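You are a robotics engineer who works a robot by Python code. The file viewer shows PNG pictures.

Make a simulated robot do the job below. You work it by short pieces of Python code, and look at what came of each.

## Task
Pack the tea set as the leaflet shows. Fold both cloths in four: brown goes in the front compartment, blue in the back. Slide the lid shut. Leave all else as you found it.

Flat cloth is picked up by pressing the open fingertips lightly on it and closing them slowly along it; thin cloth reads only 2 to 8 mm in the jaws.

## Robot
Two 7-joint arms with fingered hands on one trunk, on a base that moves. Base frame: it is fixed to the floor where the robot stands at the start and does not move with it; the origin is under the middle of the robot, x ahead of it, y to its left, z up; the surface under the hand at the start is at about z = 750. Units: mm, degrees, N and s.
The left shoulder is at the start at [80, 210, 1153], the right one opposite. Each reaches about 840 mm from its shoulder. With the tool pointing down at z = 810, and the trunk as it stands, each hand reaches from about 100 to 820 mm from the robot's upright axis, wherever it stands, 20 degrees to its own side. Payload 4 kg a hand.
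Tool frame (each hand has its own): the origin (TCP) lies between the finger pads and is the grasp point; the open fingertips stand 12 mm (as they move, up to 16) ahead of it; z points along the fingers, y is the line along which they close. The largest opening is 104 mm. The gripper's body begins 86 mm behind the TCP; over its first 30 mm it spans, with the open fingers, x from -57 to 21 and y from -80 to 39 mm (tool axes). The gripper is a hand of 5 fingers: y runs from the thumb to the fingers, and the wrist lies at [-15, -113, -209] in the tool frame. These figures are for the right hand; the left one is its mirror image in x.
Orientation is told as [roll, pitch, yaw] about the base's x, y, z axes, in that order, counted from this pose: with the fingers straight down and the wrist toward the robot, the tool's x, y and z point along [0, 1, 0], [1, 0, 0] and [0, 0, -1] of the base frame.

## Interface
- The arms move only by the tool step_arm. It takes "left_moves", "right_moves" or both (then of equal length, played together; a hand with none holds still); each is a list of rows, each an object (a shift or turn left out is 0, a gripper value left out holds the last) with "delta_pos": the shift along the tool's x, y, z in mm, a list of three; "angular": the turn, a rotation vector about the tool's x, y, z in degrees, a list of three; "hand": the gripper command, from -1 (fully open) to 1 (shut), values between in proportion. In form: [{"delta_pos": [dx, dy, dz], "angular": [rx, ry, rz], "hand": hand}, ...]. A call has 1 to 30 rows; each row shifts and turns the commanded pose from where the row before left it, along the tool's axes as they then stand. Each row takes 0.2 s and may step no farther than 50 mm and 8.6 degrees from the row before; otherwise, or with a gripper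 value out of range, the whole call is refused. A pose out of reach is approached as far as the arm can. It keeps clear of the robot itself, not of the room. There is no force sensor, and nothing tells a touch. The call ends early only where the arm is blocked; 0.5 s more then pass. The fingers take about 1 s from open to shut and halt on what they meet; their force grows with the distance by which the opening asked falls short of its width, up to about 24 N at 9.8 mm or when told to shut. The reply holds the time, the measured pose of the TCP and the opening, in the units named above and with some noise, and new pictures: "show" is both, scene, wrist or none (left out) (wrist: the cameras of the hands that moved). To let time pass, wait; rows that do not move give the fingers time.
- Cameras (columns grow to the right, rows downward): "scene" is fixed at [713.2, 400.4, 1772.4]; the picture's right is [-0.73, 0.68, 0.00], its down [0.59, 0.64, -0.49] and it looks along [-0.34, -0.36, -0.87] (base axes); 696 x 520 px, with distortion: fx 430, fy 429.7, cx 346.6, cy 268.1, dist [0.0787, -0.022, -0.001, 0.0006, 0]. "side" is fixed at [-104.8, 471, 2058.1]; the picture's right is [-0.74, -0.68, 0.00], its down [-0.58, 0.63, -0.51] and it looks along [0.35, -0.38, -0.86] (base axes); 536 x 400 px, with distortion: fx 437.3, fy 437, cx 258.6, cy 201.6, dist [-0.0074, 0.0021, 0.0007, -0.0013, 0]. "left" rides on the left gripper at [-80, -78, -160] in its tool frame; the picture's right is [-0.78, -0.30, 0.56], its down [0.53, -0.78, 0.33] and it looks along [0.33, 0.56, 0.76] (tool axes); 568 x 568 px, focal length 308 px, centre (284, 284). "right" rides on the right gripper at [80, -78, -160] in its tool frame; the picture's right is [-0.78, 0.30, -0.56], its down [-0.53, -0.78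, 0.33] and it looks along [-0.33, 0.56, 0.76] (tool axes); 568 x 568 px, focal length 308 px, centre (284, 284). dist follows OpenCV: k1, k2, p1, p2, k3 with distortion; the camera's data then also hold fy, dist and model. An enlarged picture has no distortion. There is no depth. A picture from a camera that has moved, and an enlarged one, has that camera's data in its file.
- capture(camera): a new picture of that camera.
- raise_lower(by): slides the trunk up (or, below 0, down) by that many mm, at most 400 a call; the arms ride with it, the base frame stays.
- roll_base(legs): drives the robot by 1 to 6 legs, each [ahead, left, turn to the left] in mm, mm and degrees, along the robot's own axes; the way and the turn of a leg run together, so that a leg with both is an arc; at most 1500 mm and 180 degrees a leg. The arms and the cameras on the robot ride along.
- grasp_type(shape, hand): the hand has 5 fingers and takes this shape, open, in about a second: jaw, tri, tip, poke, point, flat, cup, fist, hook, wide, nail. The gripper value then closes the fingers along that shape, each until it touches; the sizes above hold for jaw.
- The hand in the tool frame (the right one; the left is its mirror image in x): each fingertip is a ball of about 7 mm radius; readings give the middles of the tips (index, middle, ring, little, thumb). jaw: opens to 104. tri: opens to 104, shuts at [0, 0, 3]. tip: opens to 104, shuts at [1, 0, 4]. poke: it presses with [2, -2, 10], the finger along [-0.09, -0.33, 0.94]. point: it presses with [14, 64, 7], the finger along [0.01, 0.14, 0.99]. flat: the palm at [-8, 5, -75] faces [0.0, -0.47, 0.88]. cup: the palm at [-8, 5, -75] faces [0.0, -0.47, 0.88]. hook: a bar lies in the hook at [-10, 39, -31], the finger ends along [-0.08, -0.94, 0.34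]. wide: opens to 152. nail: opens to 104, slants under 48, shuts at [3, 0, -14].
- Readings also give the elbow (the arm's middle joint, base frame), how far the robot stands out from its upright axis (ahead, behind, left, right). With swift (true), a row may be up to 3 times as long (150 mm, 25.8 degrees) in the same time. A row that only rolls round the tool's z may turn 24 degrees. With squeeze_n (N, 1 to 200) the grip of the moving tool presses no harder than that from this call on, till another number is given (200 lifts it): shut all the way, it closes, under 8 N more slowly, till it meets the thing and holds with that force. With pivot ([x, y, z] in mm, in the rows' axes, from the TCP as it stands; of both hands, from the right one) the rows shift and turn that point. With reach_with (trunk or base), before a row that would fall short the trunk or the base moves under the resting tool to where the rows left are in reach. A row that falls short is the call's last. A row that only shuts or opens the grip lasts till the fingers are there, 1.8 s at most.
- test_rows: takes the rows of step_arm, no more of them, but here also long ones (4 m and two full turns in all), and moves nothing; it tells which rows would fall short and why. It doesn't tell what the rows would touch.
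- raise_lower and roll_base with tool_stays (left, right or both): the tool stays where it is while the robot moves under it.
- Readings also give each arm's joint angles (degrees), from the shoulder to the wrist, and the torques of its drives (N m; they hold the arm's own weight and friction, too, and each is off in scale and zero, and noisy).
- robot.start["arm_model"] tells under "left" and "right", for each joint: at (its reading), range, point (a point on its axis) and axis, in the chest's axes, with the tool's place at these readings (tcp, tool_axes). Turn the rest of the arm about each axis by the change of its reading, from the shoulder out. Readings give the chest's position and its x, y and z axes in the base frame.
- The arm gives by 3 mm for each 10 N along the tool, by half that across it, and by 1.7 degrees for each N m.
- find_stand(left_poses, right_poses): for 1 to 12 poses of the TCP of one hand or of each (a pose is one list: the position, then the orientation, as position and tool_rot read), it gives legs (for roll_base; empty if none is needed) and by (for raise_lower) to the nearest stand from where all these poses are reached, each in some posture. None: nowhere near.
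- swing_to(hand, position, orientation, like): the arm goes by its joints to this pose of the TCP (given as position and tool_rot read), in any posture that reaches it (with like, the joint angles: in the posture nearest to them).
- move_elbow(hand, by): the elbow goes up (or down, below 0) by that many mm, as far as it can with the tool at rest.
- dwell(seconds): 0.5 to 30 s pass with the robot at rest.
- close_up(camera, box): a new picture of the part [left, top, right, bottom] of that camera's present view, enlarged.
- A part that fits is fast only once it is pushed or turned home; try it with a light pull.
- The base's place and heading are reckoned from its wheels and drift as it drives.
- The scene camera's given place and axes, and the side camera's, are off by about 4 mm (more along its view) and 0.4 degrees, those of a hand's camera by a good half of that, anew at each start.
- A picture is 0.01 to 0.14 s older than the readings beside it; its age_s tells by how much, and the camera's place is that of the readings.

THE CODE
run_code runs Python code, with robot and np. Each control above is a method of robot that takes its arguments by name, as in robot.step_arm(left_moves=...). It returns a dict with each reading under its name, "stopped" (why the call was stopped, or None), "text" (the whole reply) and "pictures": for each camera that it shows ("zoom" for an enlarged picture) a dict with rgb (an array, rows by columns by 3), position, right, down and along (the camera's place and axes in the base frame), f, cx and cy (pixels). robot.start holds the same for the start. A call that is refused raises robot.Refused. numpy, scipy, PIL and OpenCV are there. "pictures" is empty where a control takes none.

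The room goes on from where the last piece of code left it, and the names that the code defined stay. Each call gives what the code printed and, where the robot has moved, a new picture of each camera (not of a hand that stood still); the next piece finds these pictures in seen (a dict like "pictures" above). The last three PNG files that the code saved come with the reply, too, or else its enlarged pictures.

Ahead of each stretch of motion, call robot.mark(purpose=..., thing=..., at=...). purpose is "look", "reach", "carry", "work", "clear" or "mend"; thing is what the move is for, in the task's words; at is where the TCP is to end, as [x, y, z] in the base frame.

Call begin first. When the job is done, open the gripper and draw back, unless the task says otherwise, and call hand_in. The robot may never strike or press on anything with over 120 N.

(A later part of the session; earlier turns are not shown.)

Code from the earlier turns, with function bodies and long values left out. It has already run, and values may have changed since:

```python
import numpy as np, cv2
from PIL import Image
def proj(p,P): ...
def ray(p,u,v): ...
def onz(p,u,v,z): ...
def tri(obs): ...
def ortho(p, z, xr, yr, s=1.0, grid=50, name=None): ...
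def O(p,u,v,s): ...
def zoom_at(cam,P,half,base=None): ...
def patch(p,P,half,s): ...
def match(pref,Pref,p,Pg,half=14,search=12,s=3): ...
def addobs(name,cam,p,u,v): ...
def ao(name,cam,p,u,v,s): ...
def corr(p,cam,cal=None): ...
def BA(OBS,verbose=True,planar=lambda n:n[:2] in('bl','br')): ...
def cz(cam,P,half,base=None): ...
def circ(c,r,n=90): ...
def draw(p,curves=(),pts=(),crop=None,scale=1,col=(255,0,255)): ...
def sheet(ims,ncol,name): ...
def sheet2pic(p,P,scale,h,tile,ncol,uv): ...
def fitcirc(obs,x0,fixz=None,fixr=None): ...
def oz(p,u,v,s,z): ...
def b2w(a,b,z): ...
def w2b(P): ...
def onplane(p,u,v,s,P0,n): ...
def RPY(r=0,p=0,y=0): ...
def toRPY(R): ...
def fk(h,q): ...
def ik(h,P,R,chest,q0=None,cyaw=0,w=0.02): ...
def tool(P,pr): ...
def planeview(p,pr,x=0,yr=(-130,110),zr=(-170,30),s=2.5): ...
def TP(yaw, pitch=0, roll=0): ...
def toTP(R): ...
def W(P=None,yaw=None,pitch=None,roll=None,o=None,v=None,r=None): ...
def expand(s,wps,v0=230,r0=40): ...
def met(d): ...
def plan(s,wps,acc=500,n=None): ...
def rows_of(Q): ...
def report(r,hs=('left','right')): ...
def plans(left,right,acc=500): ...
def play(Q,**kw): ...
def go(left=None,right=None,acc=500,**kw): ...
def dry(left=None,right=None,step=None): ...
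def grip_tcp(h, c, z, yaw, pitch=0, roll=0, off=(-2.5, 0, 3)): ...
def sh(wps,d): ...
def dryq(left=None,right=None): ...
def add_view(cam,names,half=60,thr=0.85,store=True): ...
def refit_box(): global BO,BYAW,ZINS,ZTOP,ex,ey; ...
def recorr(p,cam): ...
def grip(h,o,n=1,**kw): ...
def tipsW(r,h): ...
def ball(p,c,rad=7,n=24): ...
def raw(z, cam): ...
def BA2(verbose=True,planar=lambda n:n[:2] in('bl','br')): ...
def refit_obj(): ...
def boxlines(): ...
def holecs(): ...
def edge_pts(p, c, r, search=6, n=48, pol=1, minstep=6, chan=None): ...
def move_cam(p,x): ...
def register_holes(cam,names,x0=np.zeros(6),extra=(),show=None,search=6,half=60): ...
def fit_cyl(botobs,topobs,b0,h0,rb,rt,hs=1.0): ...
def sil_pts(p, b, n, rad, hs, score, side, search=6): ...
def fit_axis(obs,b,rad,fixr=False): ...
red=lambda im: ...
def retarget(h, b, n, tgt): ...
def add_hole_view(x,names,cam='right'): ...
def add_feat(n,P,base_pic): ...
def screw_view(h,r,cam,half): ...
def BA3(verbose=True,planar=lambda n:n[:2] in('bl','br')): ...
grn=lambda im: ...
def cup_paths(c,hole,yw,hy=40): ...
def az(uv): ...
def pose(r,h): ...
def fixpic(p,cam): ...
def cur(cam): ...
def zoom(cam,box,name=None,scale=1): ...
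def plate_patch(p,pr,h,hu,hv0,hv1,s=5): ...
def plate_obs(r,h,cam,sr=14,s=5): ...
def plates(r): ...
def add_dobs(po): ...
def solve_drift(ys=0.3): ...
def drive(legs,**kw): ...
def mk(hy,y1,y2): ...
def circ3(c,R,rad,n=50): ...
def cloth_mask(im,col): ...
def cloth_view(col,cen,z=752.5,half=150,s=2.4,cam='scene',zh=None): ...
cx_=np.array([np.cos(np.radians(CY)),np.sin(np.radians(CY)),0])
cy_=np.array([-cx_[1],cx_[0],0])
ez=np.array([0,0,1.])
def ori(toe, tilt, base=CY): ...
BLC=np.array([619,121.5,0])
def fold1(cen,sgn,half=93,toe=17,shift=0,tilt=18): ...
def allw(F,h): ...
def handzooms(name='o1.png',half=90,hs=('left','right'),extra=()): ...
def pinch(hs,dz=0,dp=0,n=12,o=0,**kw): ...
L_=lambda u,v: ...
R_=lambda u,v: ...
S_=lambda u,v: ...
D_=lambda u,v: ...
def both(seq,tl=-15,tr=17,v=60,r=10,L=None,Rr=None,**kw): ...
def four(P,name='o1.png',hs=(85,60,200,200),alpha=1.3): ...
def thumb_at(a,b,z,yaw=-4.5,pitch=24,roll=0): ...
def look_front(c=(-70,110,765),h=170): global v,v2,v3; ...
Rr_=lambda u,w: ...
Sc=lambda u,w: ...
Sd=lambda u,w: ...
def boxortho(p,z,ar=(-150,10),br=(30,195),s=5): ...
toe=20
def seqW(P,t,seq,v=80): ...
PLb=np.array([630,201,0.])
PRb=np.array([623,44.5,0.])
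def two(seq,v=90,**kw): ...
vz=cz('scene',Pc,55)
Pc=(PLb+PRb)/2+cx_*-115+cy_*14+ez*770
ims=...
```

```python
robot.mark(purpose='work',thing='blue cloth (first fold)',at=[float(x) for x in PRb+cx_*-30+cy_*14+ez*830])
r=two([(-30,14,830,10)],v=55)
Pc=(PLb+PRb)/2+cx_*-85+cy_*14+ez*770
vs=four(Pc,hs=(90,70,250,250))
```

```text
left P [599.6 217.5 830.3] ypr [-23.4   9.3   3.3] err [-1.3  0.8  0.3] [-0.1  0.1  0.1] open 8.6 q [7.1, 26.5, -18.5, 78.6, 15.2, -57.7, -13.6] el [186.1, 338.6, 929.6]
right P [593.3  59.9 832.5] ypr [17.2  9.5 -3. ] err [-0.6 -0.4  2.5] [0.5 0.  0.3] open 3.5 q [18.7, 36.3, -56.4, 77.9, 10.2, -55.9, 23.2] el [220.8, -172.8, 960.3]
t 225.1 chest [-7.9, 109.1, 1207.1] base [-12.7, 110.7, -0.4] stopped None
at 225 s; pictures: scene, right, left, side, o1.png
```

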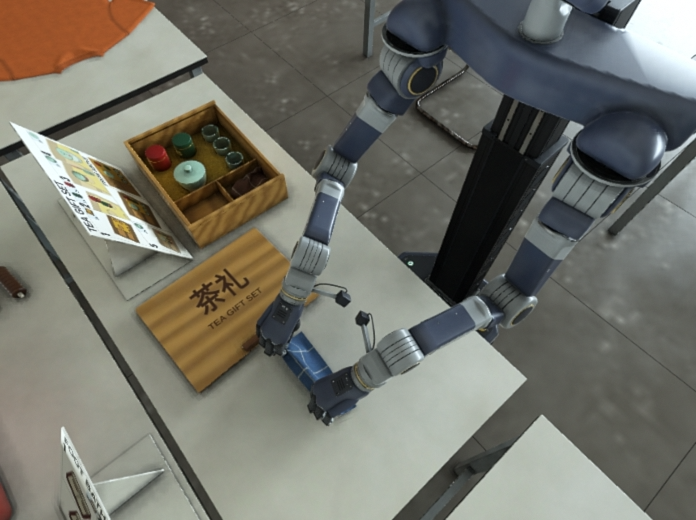

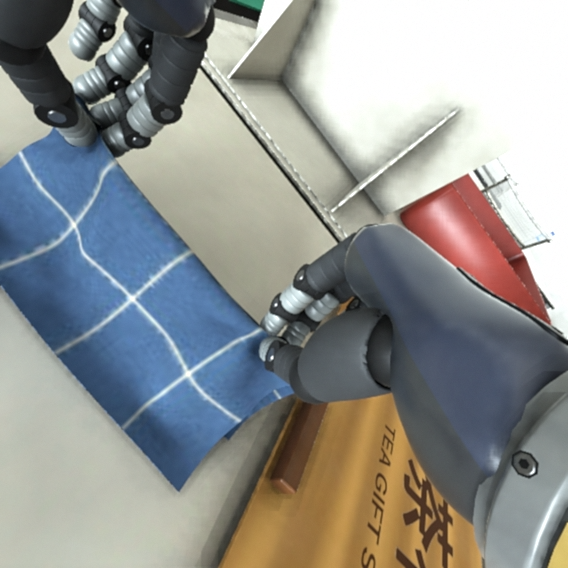

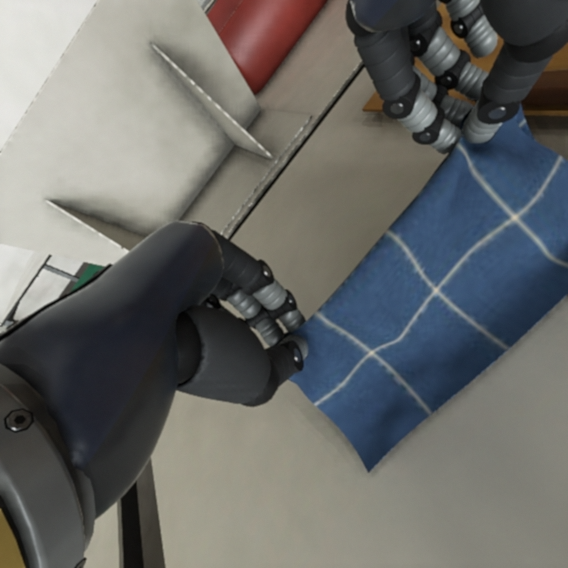

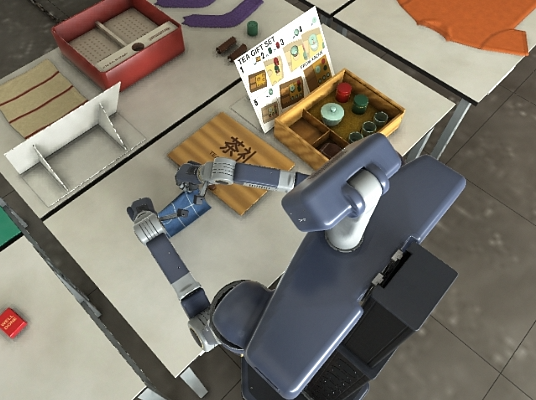

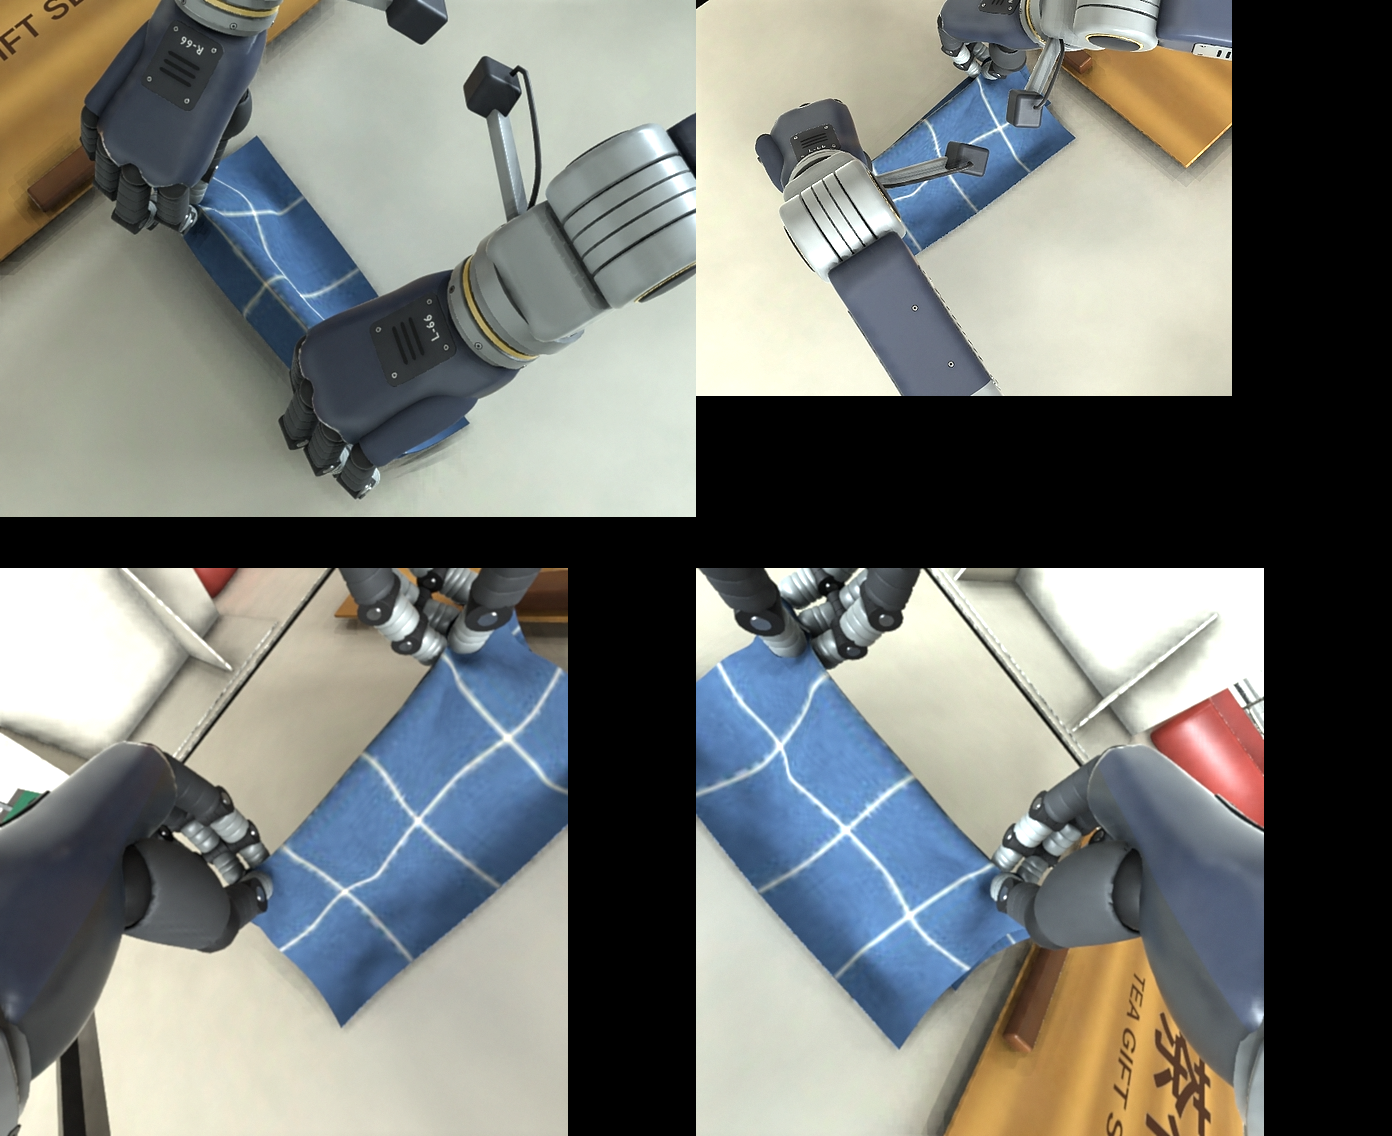

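```python
for n,obs in [('near mid cross',[L_(418,822),R_(847,830)]),('near mid end',[L_(500,886),R_(760,891),S_(359,270),D_(978,212)]),('near R corner',[R_(899,1048),S_(257,136),D_(1074,138)]),('near L corner',[L_(342,1027),S_(469,423)]),('far R',[R_(955,990),D_(1050,104)]),('far q line R',[R_(1012,942),L_(514,626)])]:
    X,res=tri(obs); print(n,np.round(X,1),np.round(res,1))
ims=[cv2.convertScaleAbs(cv2.resize(cz(c,P,h)['rgb'],None,fx=s,fy=s,interpolation=cv2.INTER_CUBIC),alpha=1.6) for c,P,h,s in [('right',np.array([565,25,765.]),80,1.4),('scene',np.array([570,250,765.]),30,1.4)]]
sheet(ims,2,'o2.png')
```

```text
near mid cross [575.2 137.8 781.7] [0.6 0.6]
near mid end [532.8 142.2 751.6] [1.5 1.3 1.3 1.1]
near R corner [522.4  31.9 754. ] [1.1 0.2 0.8]
near L corner [546.5 257.7 751.9] [0.7 0.7]
far R [564.8  21.5 754.4] [1.2 1.2]
far q line R [593.3  22.7 797.6] [1.2 1.2]
at 225 s; pictures: o2.png
```

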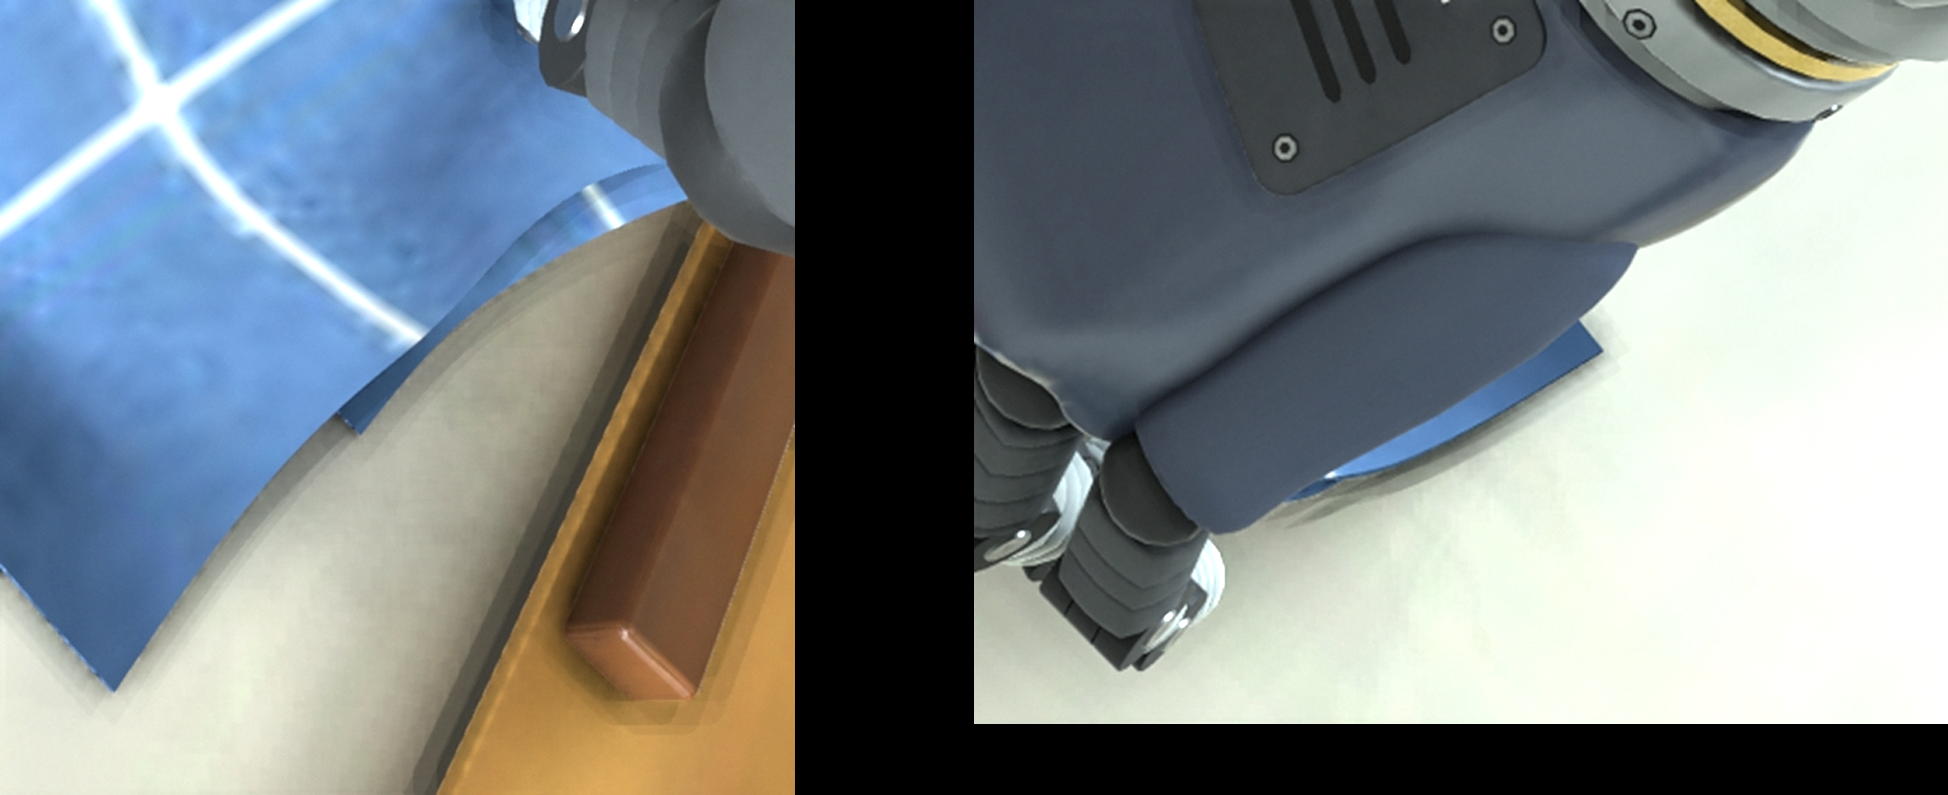

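```python
for z in (780,795,810): print(z,np.round(onz(*S_(243,317),z),1))
print('mid line',np.round(tri([S_(280,279),L_(366,755)])[0],1))
for d in (50,65,80):
    sq=[(d-45,14,812,12),(d-10,14,785,15),(d,14,772,16)]
    print(d,dryq(seqW(PLb,-toe,sq),seqW(PRb,toe,sq)))
    Pm=BLC+cx_*(d-50)+cy_*15
    print(Pm, dryq(right=seqW(PRb,toe,sq)+[W(Pm+ez*840,87,2,0,r=60),W(Pm+ez*762),W(Pm+ez*900)]))
```

```text
780 [607.6 124.5 780. ]
795 [609.1 128.6 795. ]
810 [610.7 132.8 810. ]
mid line [584.1 136.1 839.8]
50 7 rows: every row is in reach
[619.9 136.5   0. ] 20 rows: right hand would fall short: row 16 (row 16: joint 4 at its end (1 is at the shoulder); short by 9.0 mm and 1.0 degrees; another posture of the arm reaches the last pose; with reach_with the robot looks for a place from which the 
65 8 rows: every row is in reach
[634.8 135.6   0. ] 21 rows: right hand would fall short: row 17 (row 17: joint 4 at its end (1 is at the shoulder); short by 36.0 mm and 5.0 degrees; another posture of the arm reaches the last pose; with reach_with the robot looks for a place from which the
80 9 rows: every row is in reach
[649.8 134.7   0. ] 22 rows: right hand would fall short: row 17, 18 (row 17: joint 4 at its end (1 is at the shoulder); short by 10.0 mm and 8.0 degrees; the last pose is in reach with the trunk moved by -100.0 mm; with reach_with the robot looks for a place
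at 225 s; pictures: scene, side
```

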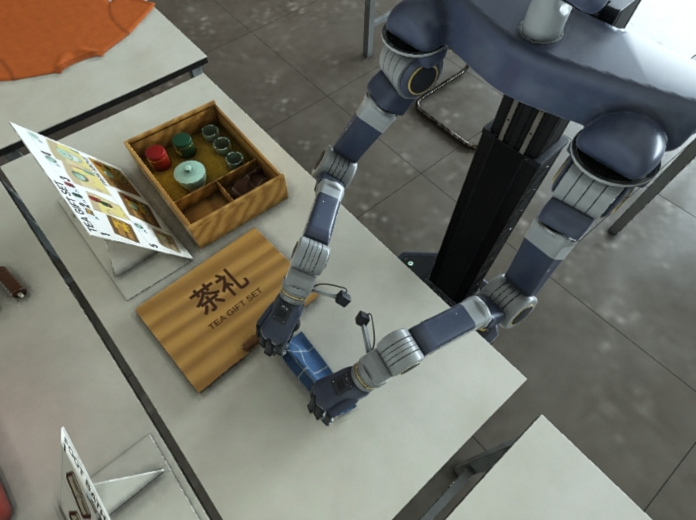

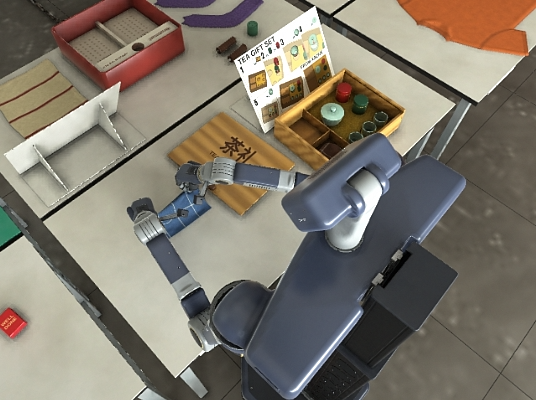

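```python
robot.mark(purpose='work',thing='blue cloth (first fold)',at=[float(x) for x in PRb+cx_*52+cy_*16+ez*772])
r=two([(2,15,812,6),(28,16,793,5)],v=50)
Pc=(PLb+PRb)/2+cx_*-25+cy_*14+ez*760
vs=four(Pc,hs=(90,70,250,250))
```

```text
left P [659.6 218.  793.5] ypr [-23.3   4.9   1.9] err [0.7 2.7 0.5] [ 0.1 -0.3  0.1] open 8.6 q [3.5, 39.6, -17.7, 54.1, 19.7, -50.9, -15.8] el [244.9, 334.0, 962.0]
right P [651.3  59.8 794.4] ypr [16.9  4.9 -1.2] err [-0.6  1.   1.4] [ 0.5 -0.   0.1] open 3.5 q [9.4, 46.5, -52.3, 54.1, 21.4, -47.2, 18.6] el [269.2, -150.5, 990.0]
t 227.4 chest [-8.0, 110.3, 1207.5] base [-12.7, 110.7, -0.4] stopped None
at 227 s; pictures: scene, right, left, side, o1.png
```

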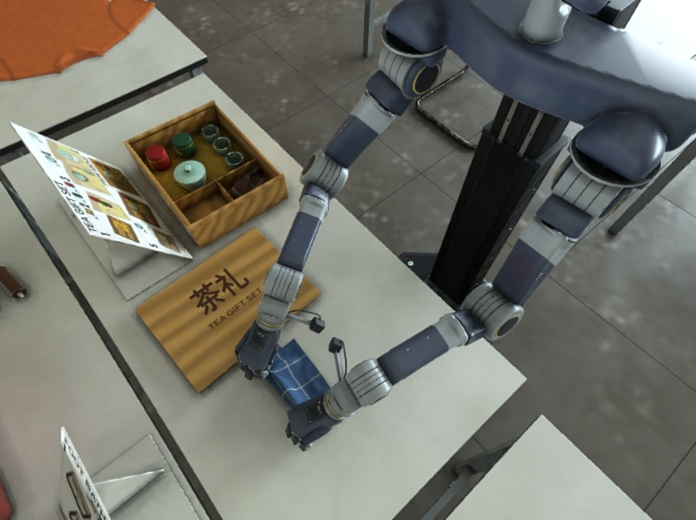

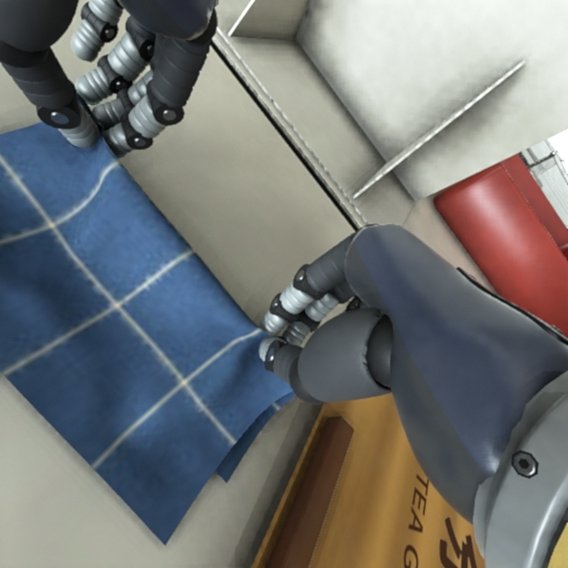

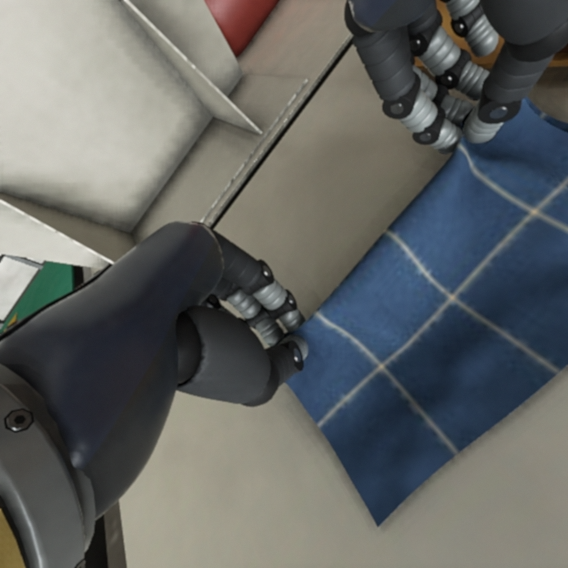

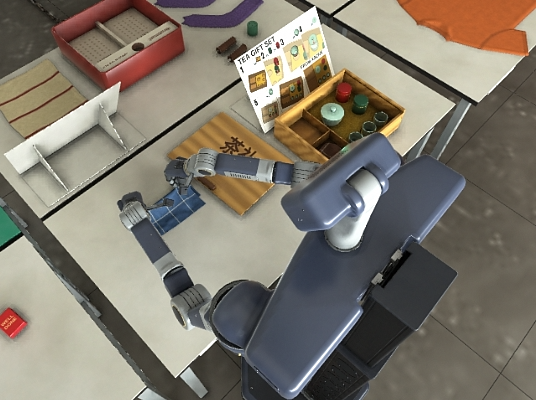

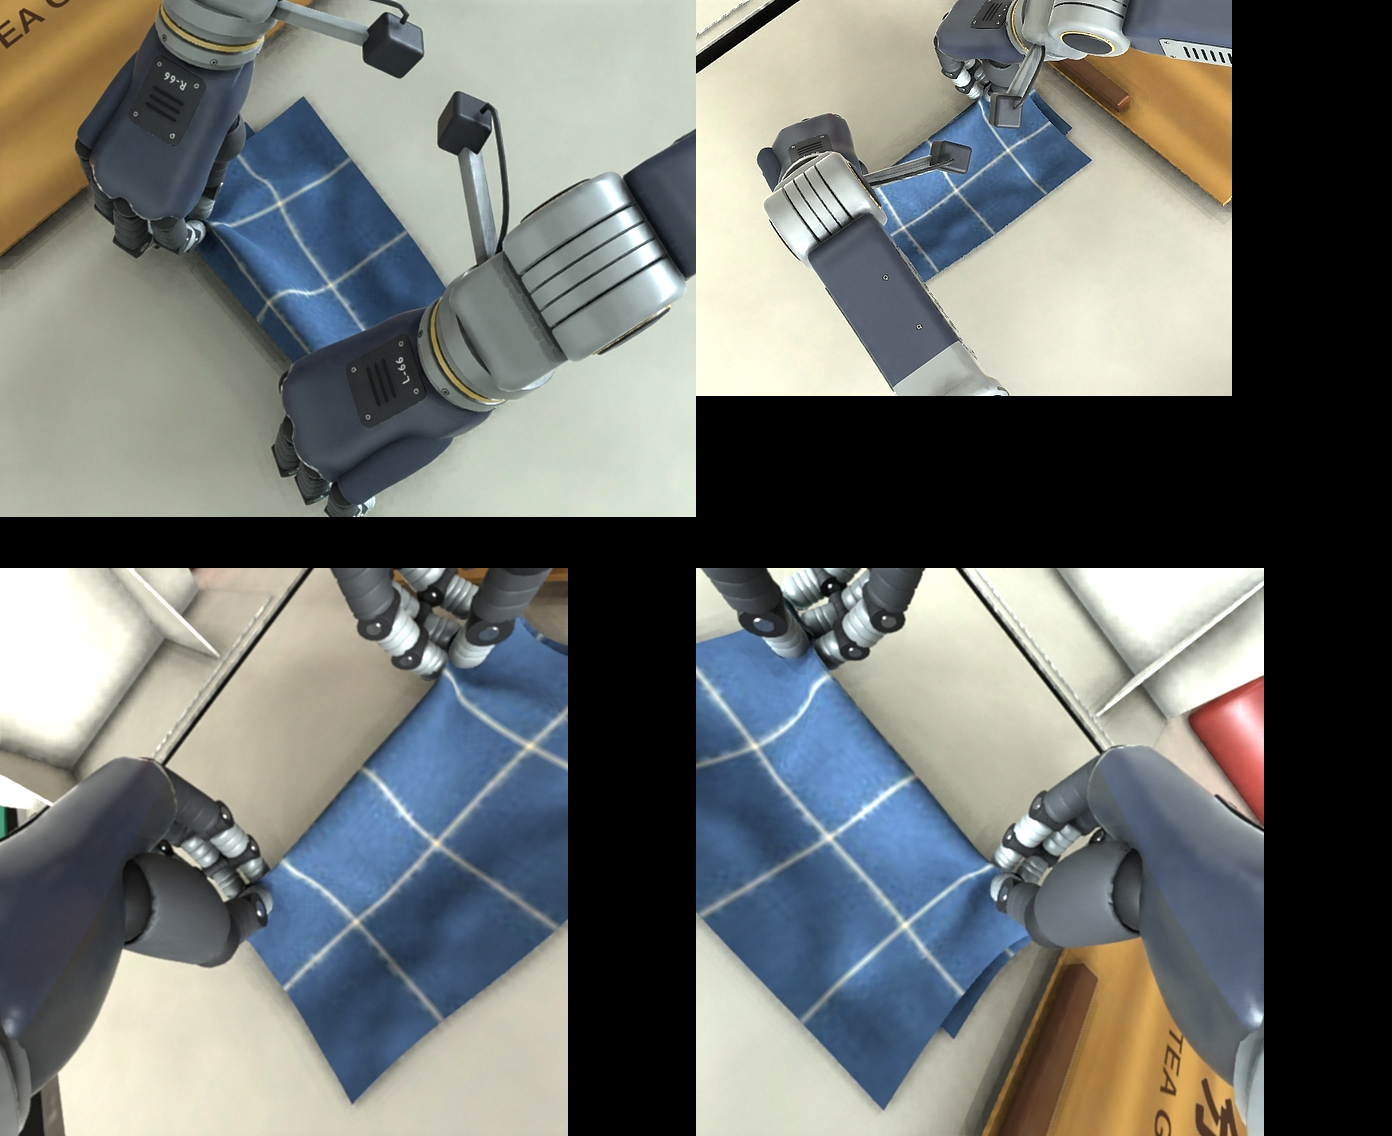

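```python
for n,obs in [('near mid cross',[L_(436,844),R_(829,838),S_(331,287)]),('near mid end',[L_(558,927),R_(703,913),S_(407,233)]),('near R corner',[R_(884,1108),S_(304,97),D_(1091,160)]),('far R',[R_(952,1038),D_(1071,129)]),('mid line',[S_(268,301),L_(363,770)])]:
    X,res=tri(obs); print(n,np.round(X,1),np.round(res,1))
print(onz(*L_(353,1103),752.3))
ims=[cv2.convertScaleAbs(cv2.resize(cz(c,P,h)['rgb'],None,fx=s,fy=s,interpolation=cv2.INTER_CUBIC),alpha=1.6) for c,P,h,s in [('left',np.array([610,235,755.]),130,1.4),('scene',np.array([640,130,765.]),40,1.4)]]
sheet(ims,2,'o2.png')
```

```text
near mid cross [614.6 139.2 757.9] [0.7 0.5 1.2]
near mid end [559.  144.6 755. ] [1.1 1.1 1.6]
near R corner [549.1  33.2 752.5] [1.2 0.9 0.4]
far R [588.   21.1 750. ] [0.6 0.6]
mid line [649.9 131.7 797.6] [0. 0.]
[572.4 260.  752.3]
at 227 s; pictures: o2.png
```

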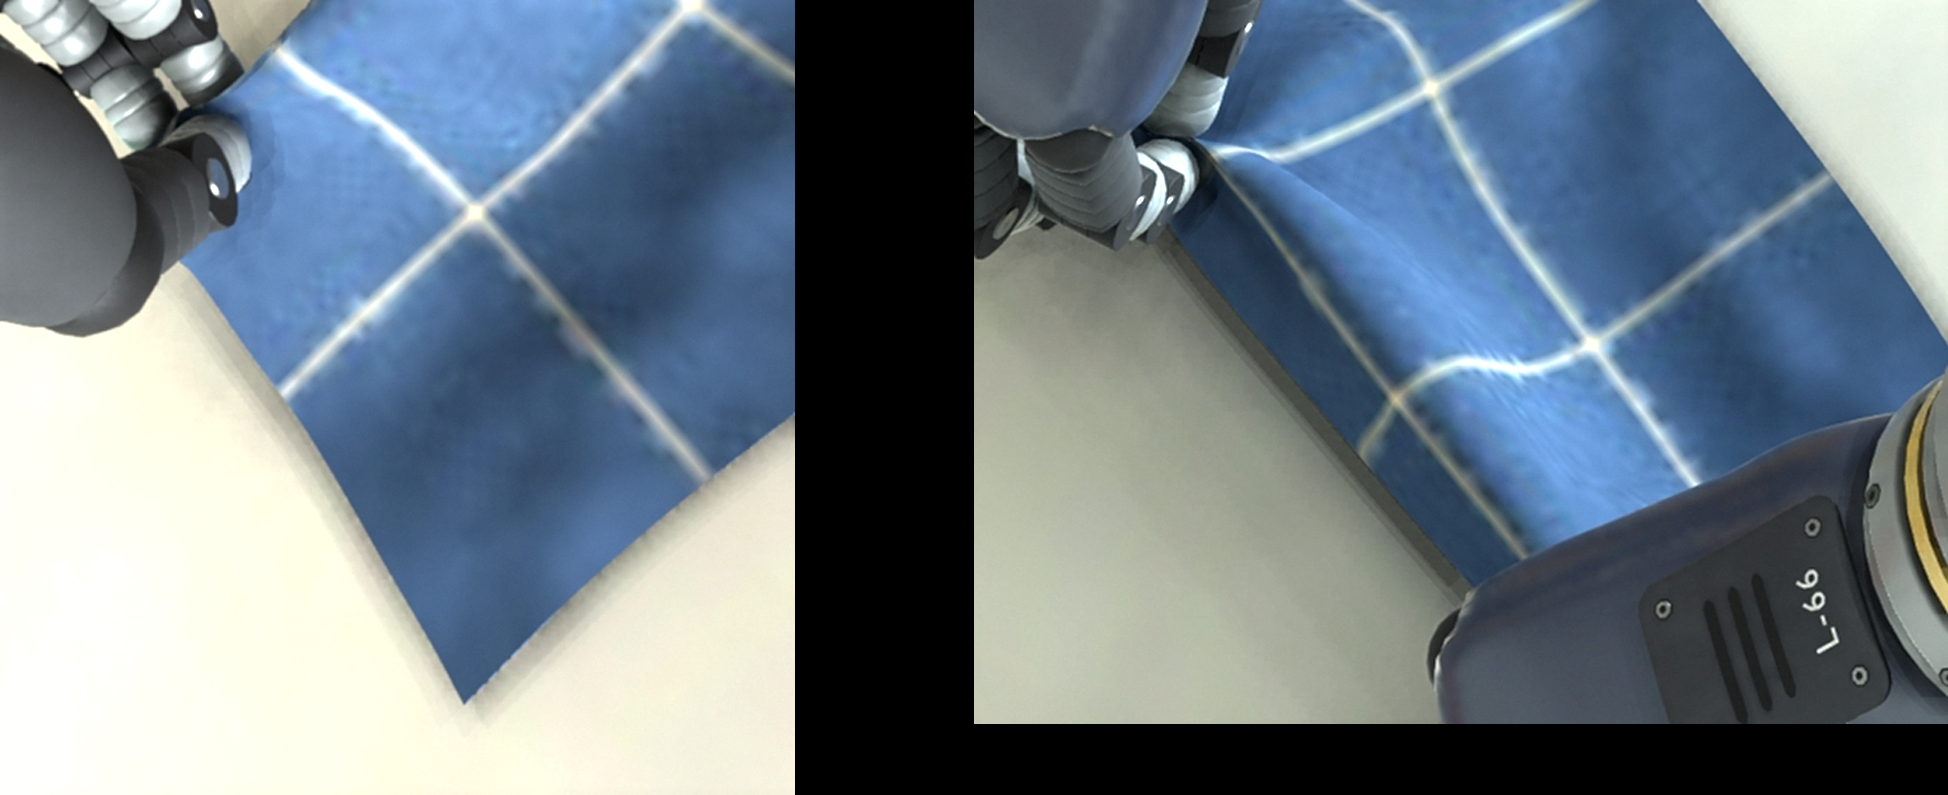

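```python
toe=27
robot.mark(purpose='mend',thing='blue cloth (re-lay the first fold)',at=[float(x) for x in PRb+cx_*-18+cy_*16+ez*878])
r=two([(-5,16,850,0),(-18,16,878,-4)],v=80)
Pc=(PLb+PRb)/2+cx_*-18+cy_*14+ez*820
vs=four(Pc,hs=(85,70,250,250))
```

```text
left P [612.5 220.7 881.1] ypr [-30.2  -3.7  -1.8] err [-0.5  2.7  3.1] [0.1 0.1 0.1] open 8.6 q [7.3, 44.2, -19.4, 67.4, 25.7, -77.8, -16.9] el [266.9, 351.2, 979.9]
right P [605.   62.9 880.8] ypr [23.8 -3.3  2.2] err [-1.   1.4  2.8] [ 0.5 -0.1 -0. ] open 3.5 q [14.1, 52.0, -51.5, 68.2, 35.1, -69.4, 11.2] el [285.4, -173.4, 1011.6]
t 229.4 chest [-8.3, 110.2, 1207.9] base [-12.7, 110.7, -0.4] stopped None
at 231 s; pictures: scene, right, left, side, o1.png
```

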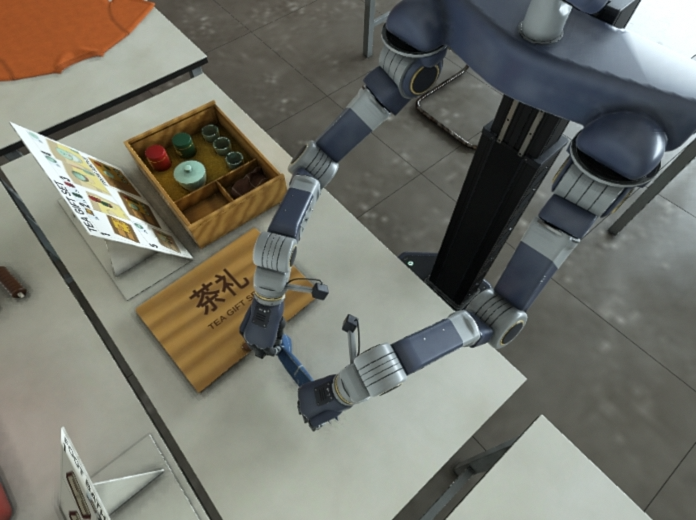

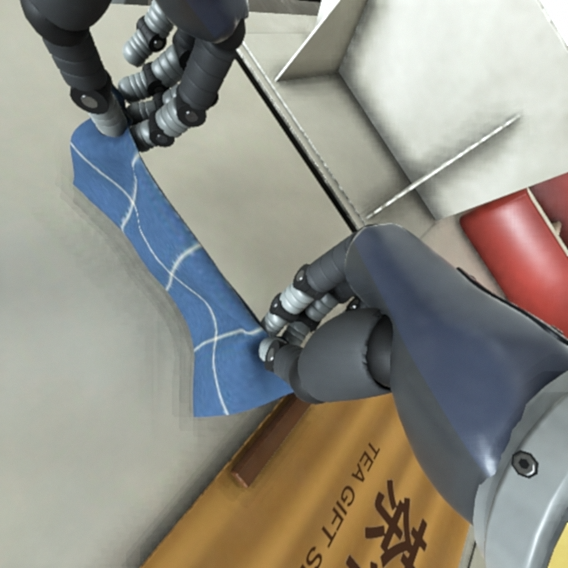

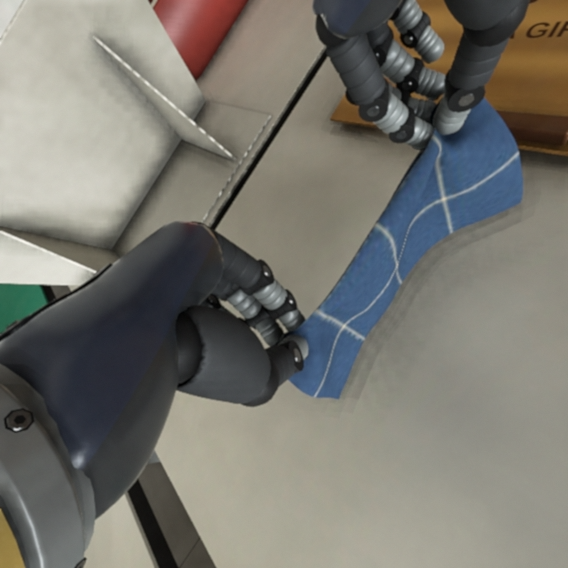

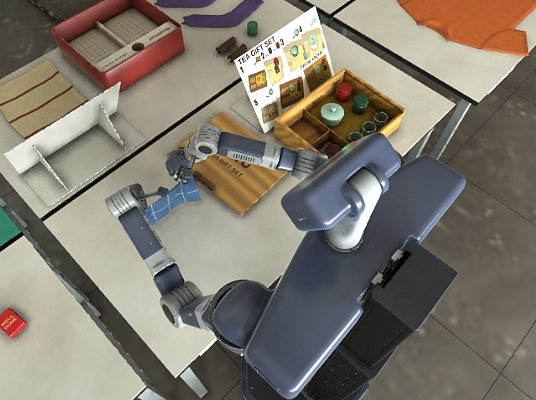

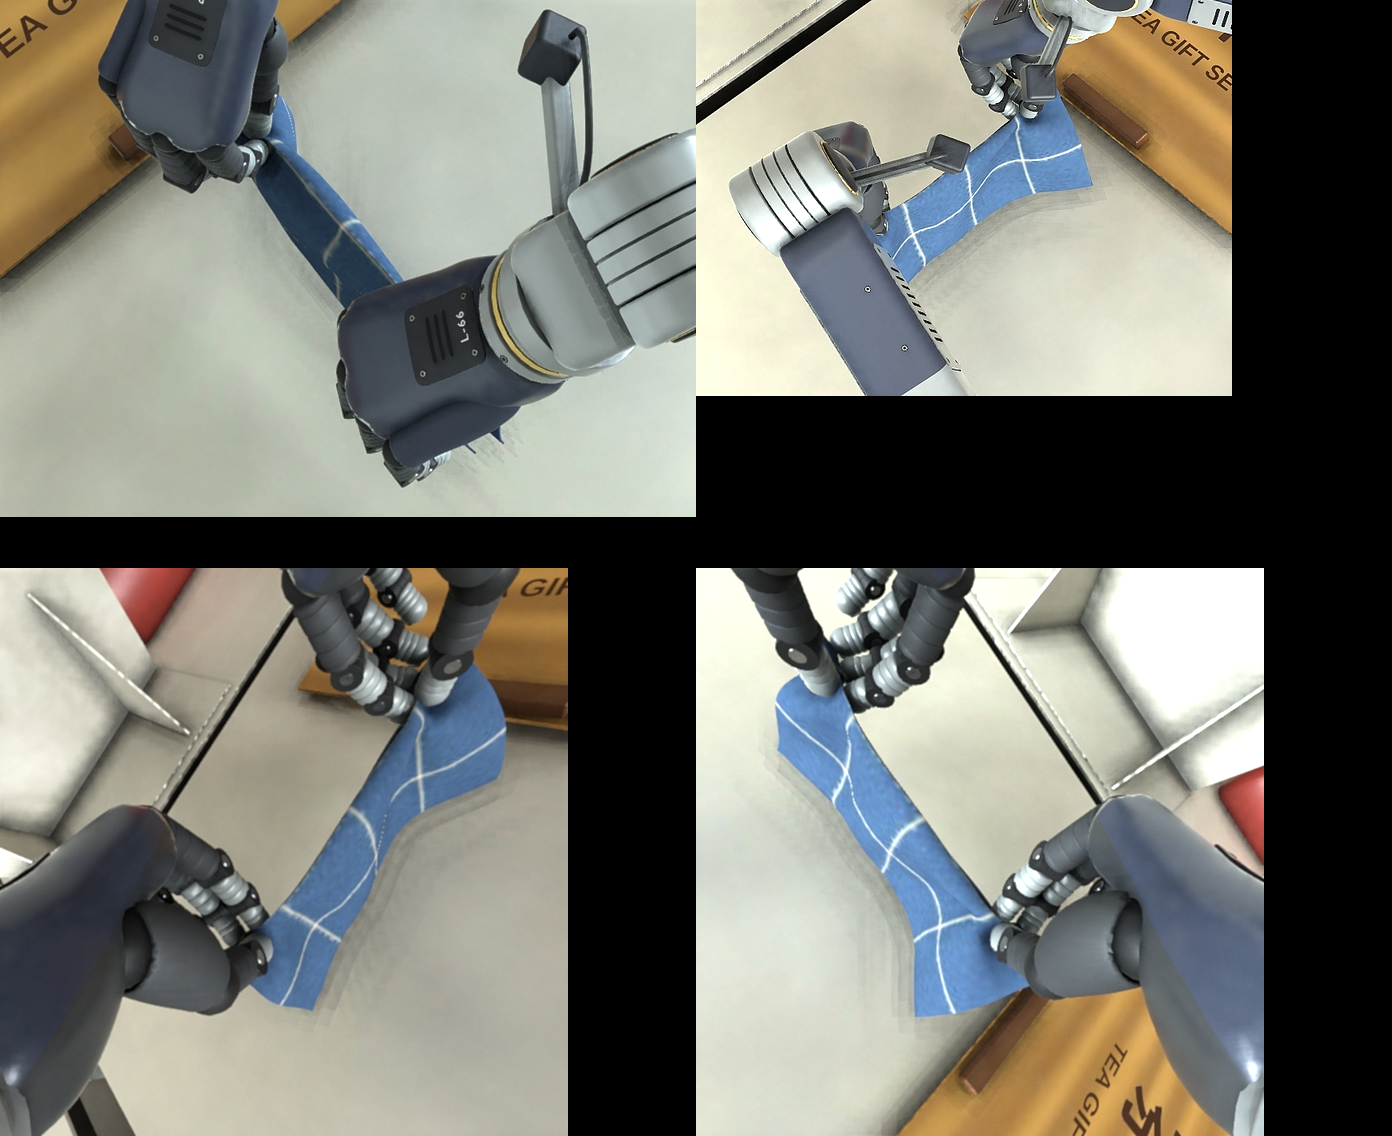

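```python
robot.mark(purpose='work',thing='blue cloth (first fold)',at=[float(x) for x in PRb+cx_*-128+cy_*16+ez*772])
def two(seq,v=90,dl=0,**kw):
    return go(left=seqW(PLb+ez*dl,-toe,seq,v),right=seqW(PRb,toe,seq,v),**kw)
r=two([(-24,16,856,-2),(-42,16,847,0),(-54,16,834,0)],v=45,dl=-3)
Pc=(PLb+PRb)/2+cx_*-35+cy_*14+ez*790
vs=four(Pc,hs=(75,60,250,250))
```

```text
left P [577.1 221.7 830.3] ypr [-30.1  -0.1   0.1] err [ 0.1  1.6 -0.7] [0.1 0.  0.2] open 8.6 q [9.5, 31.2, -20.4, 76.6, 22.5, -70.6, -19.1] el [205.3, 348.8, 943.2]
right P [569.5  63.7 836.3] ypr [23.7 -0.1  0.1] err [-0.5  0.1  2.3] [ 0.1  0.1 -0. ] open 3.5 q [18.7, 40.9, -55.6, 76.9, 25.3, -64.8, 13.4] el [238.4, -176.8, 971.1]
t 232.8 chest [-8.5, 107.7, 1207.7] base [-12.7, 110.7, -0.4] stopped None
at 233 s; pictures: scene, right, left, side, o1.png
```

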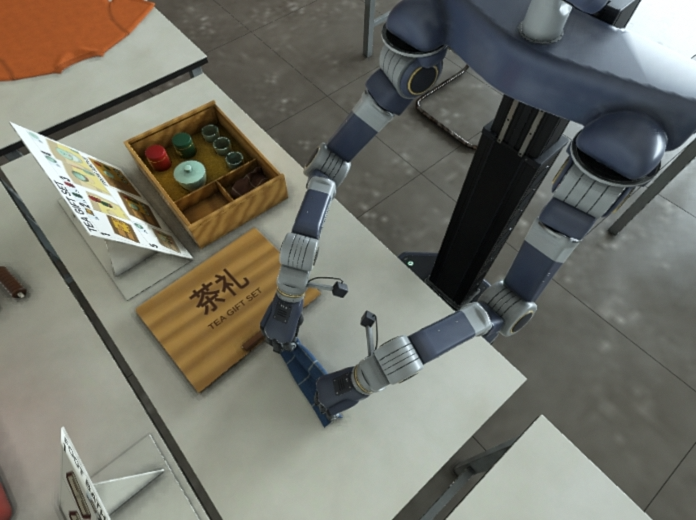

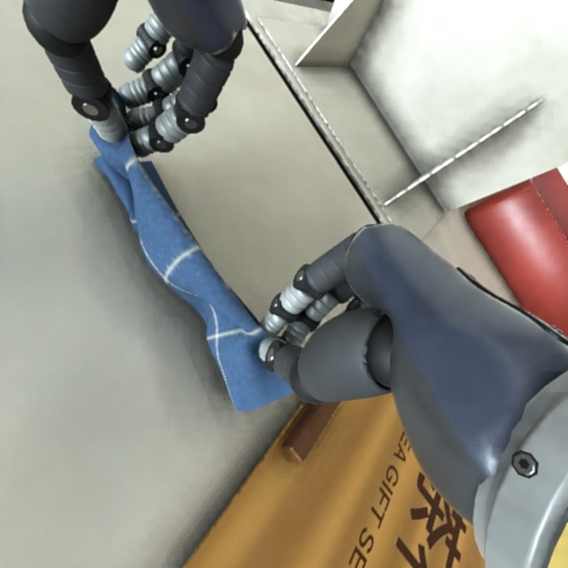

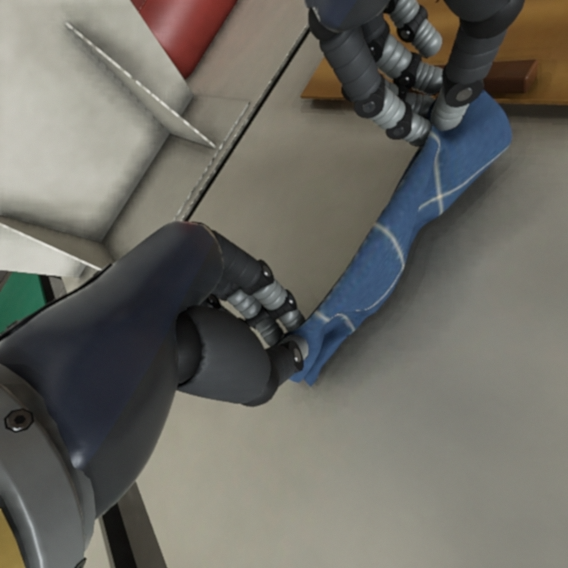

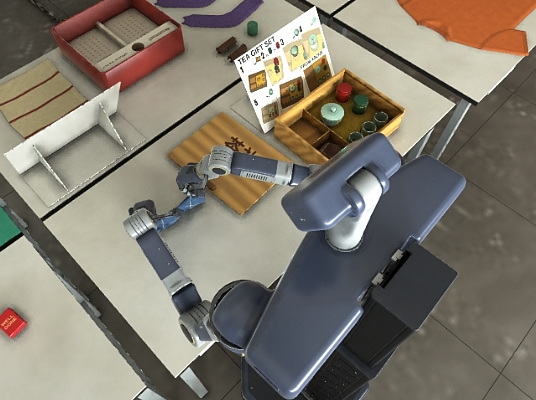

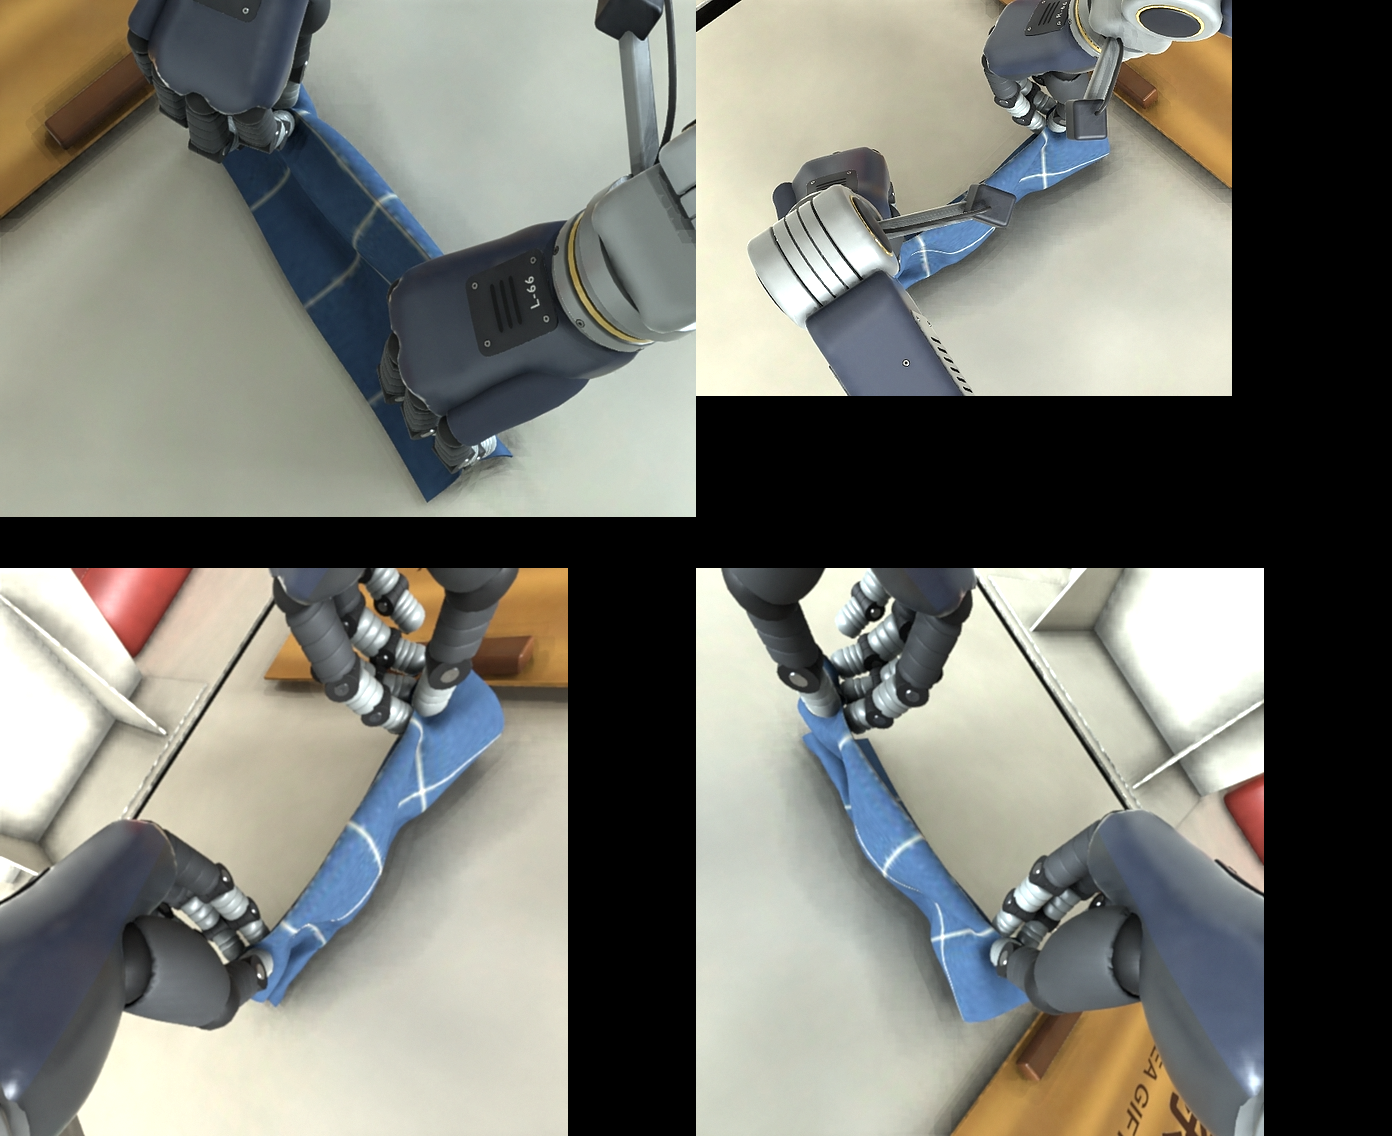

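```python
for n,obs in [('N mid cross',[L_(380,872),R_(885,868)]),('N q1 cross',[L_(423,791),R_(942,936),D_(1045,173)]),('N R edge',[L_(499,733),R_(963,1018),D_(1108,151)]),('N q3',[L_(324,938),D_(922,250)]),('L low corner',[L_(276,1004),R_(805,737),S_(511,456)]),('mid line',[S_(383,200),L_(354,825)])]:
    X,res=tri(obs); print(n,np.round(X,1),np.round(res,1))
for n,p in [('F mid end',(306,306)),('F q1 end',(251,210)),('F q3 end',(369,403)),('F L corner',(428,501))]: print(n,np.round(onz(*S_(*p),753),1))
ims=[cv2.convertScaleAbs(cv2.resize(cz(c,P,h)['rgb'],None,fx=s,fy=s,interpolation=cv2.INTER_CUBIC),alpha=1.6) for c,P,h,s in [('right',np.array([590,235,775.]),90,1.4),('scene',np.array([600,245,765.]),28,1.4)]]
sheet(ims,2,'o2.png')
```

```text
N mid cross [559.  141.1 796.3] [0.9 0.9]
N q1 cross [560.1  88.2 798. ] [0.8 1.2 1.9]
N R edge [543.7  39.9 788.1] [1.3 1.7 2. ]
N q3 [573.7 192.3 792.8] [5.5 5.5]
L low corner [588.8 253.3 758.5] [2.7 1.1 2.2]
mid line [562.9 136.9 840.2] [1.6 1.6]
F mid end [614.2 129.5 753. ]
F q1 end [603.3  71.6 753. ]
F q3 end [621.9 187.9 753. ]
F L corner [631.1 242.6 753. ]
at 233 s; pictures: o2.png
```

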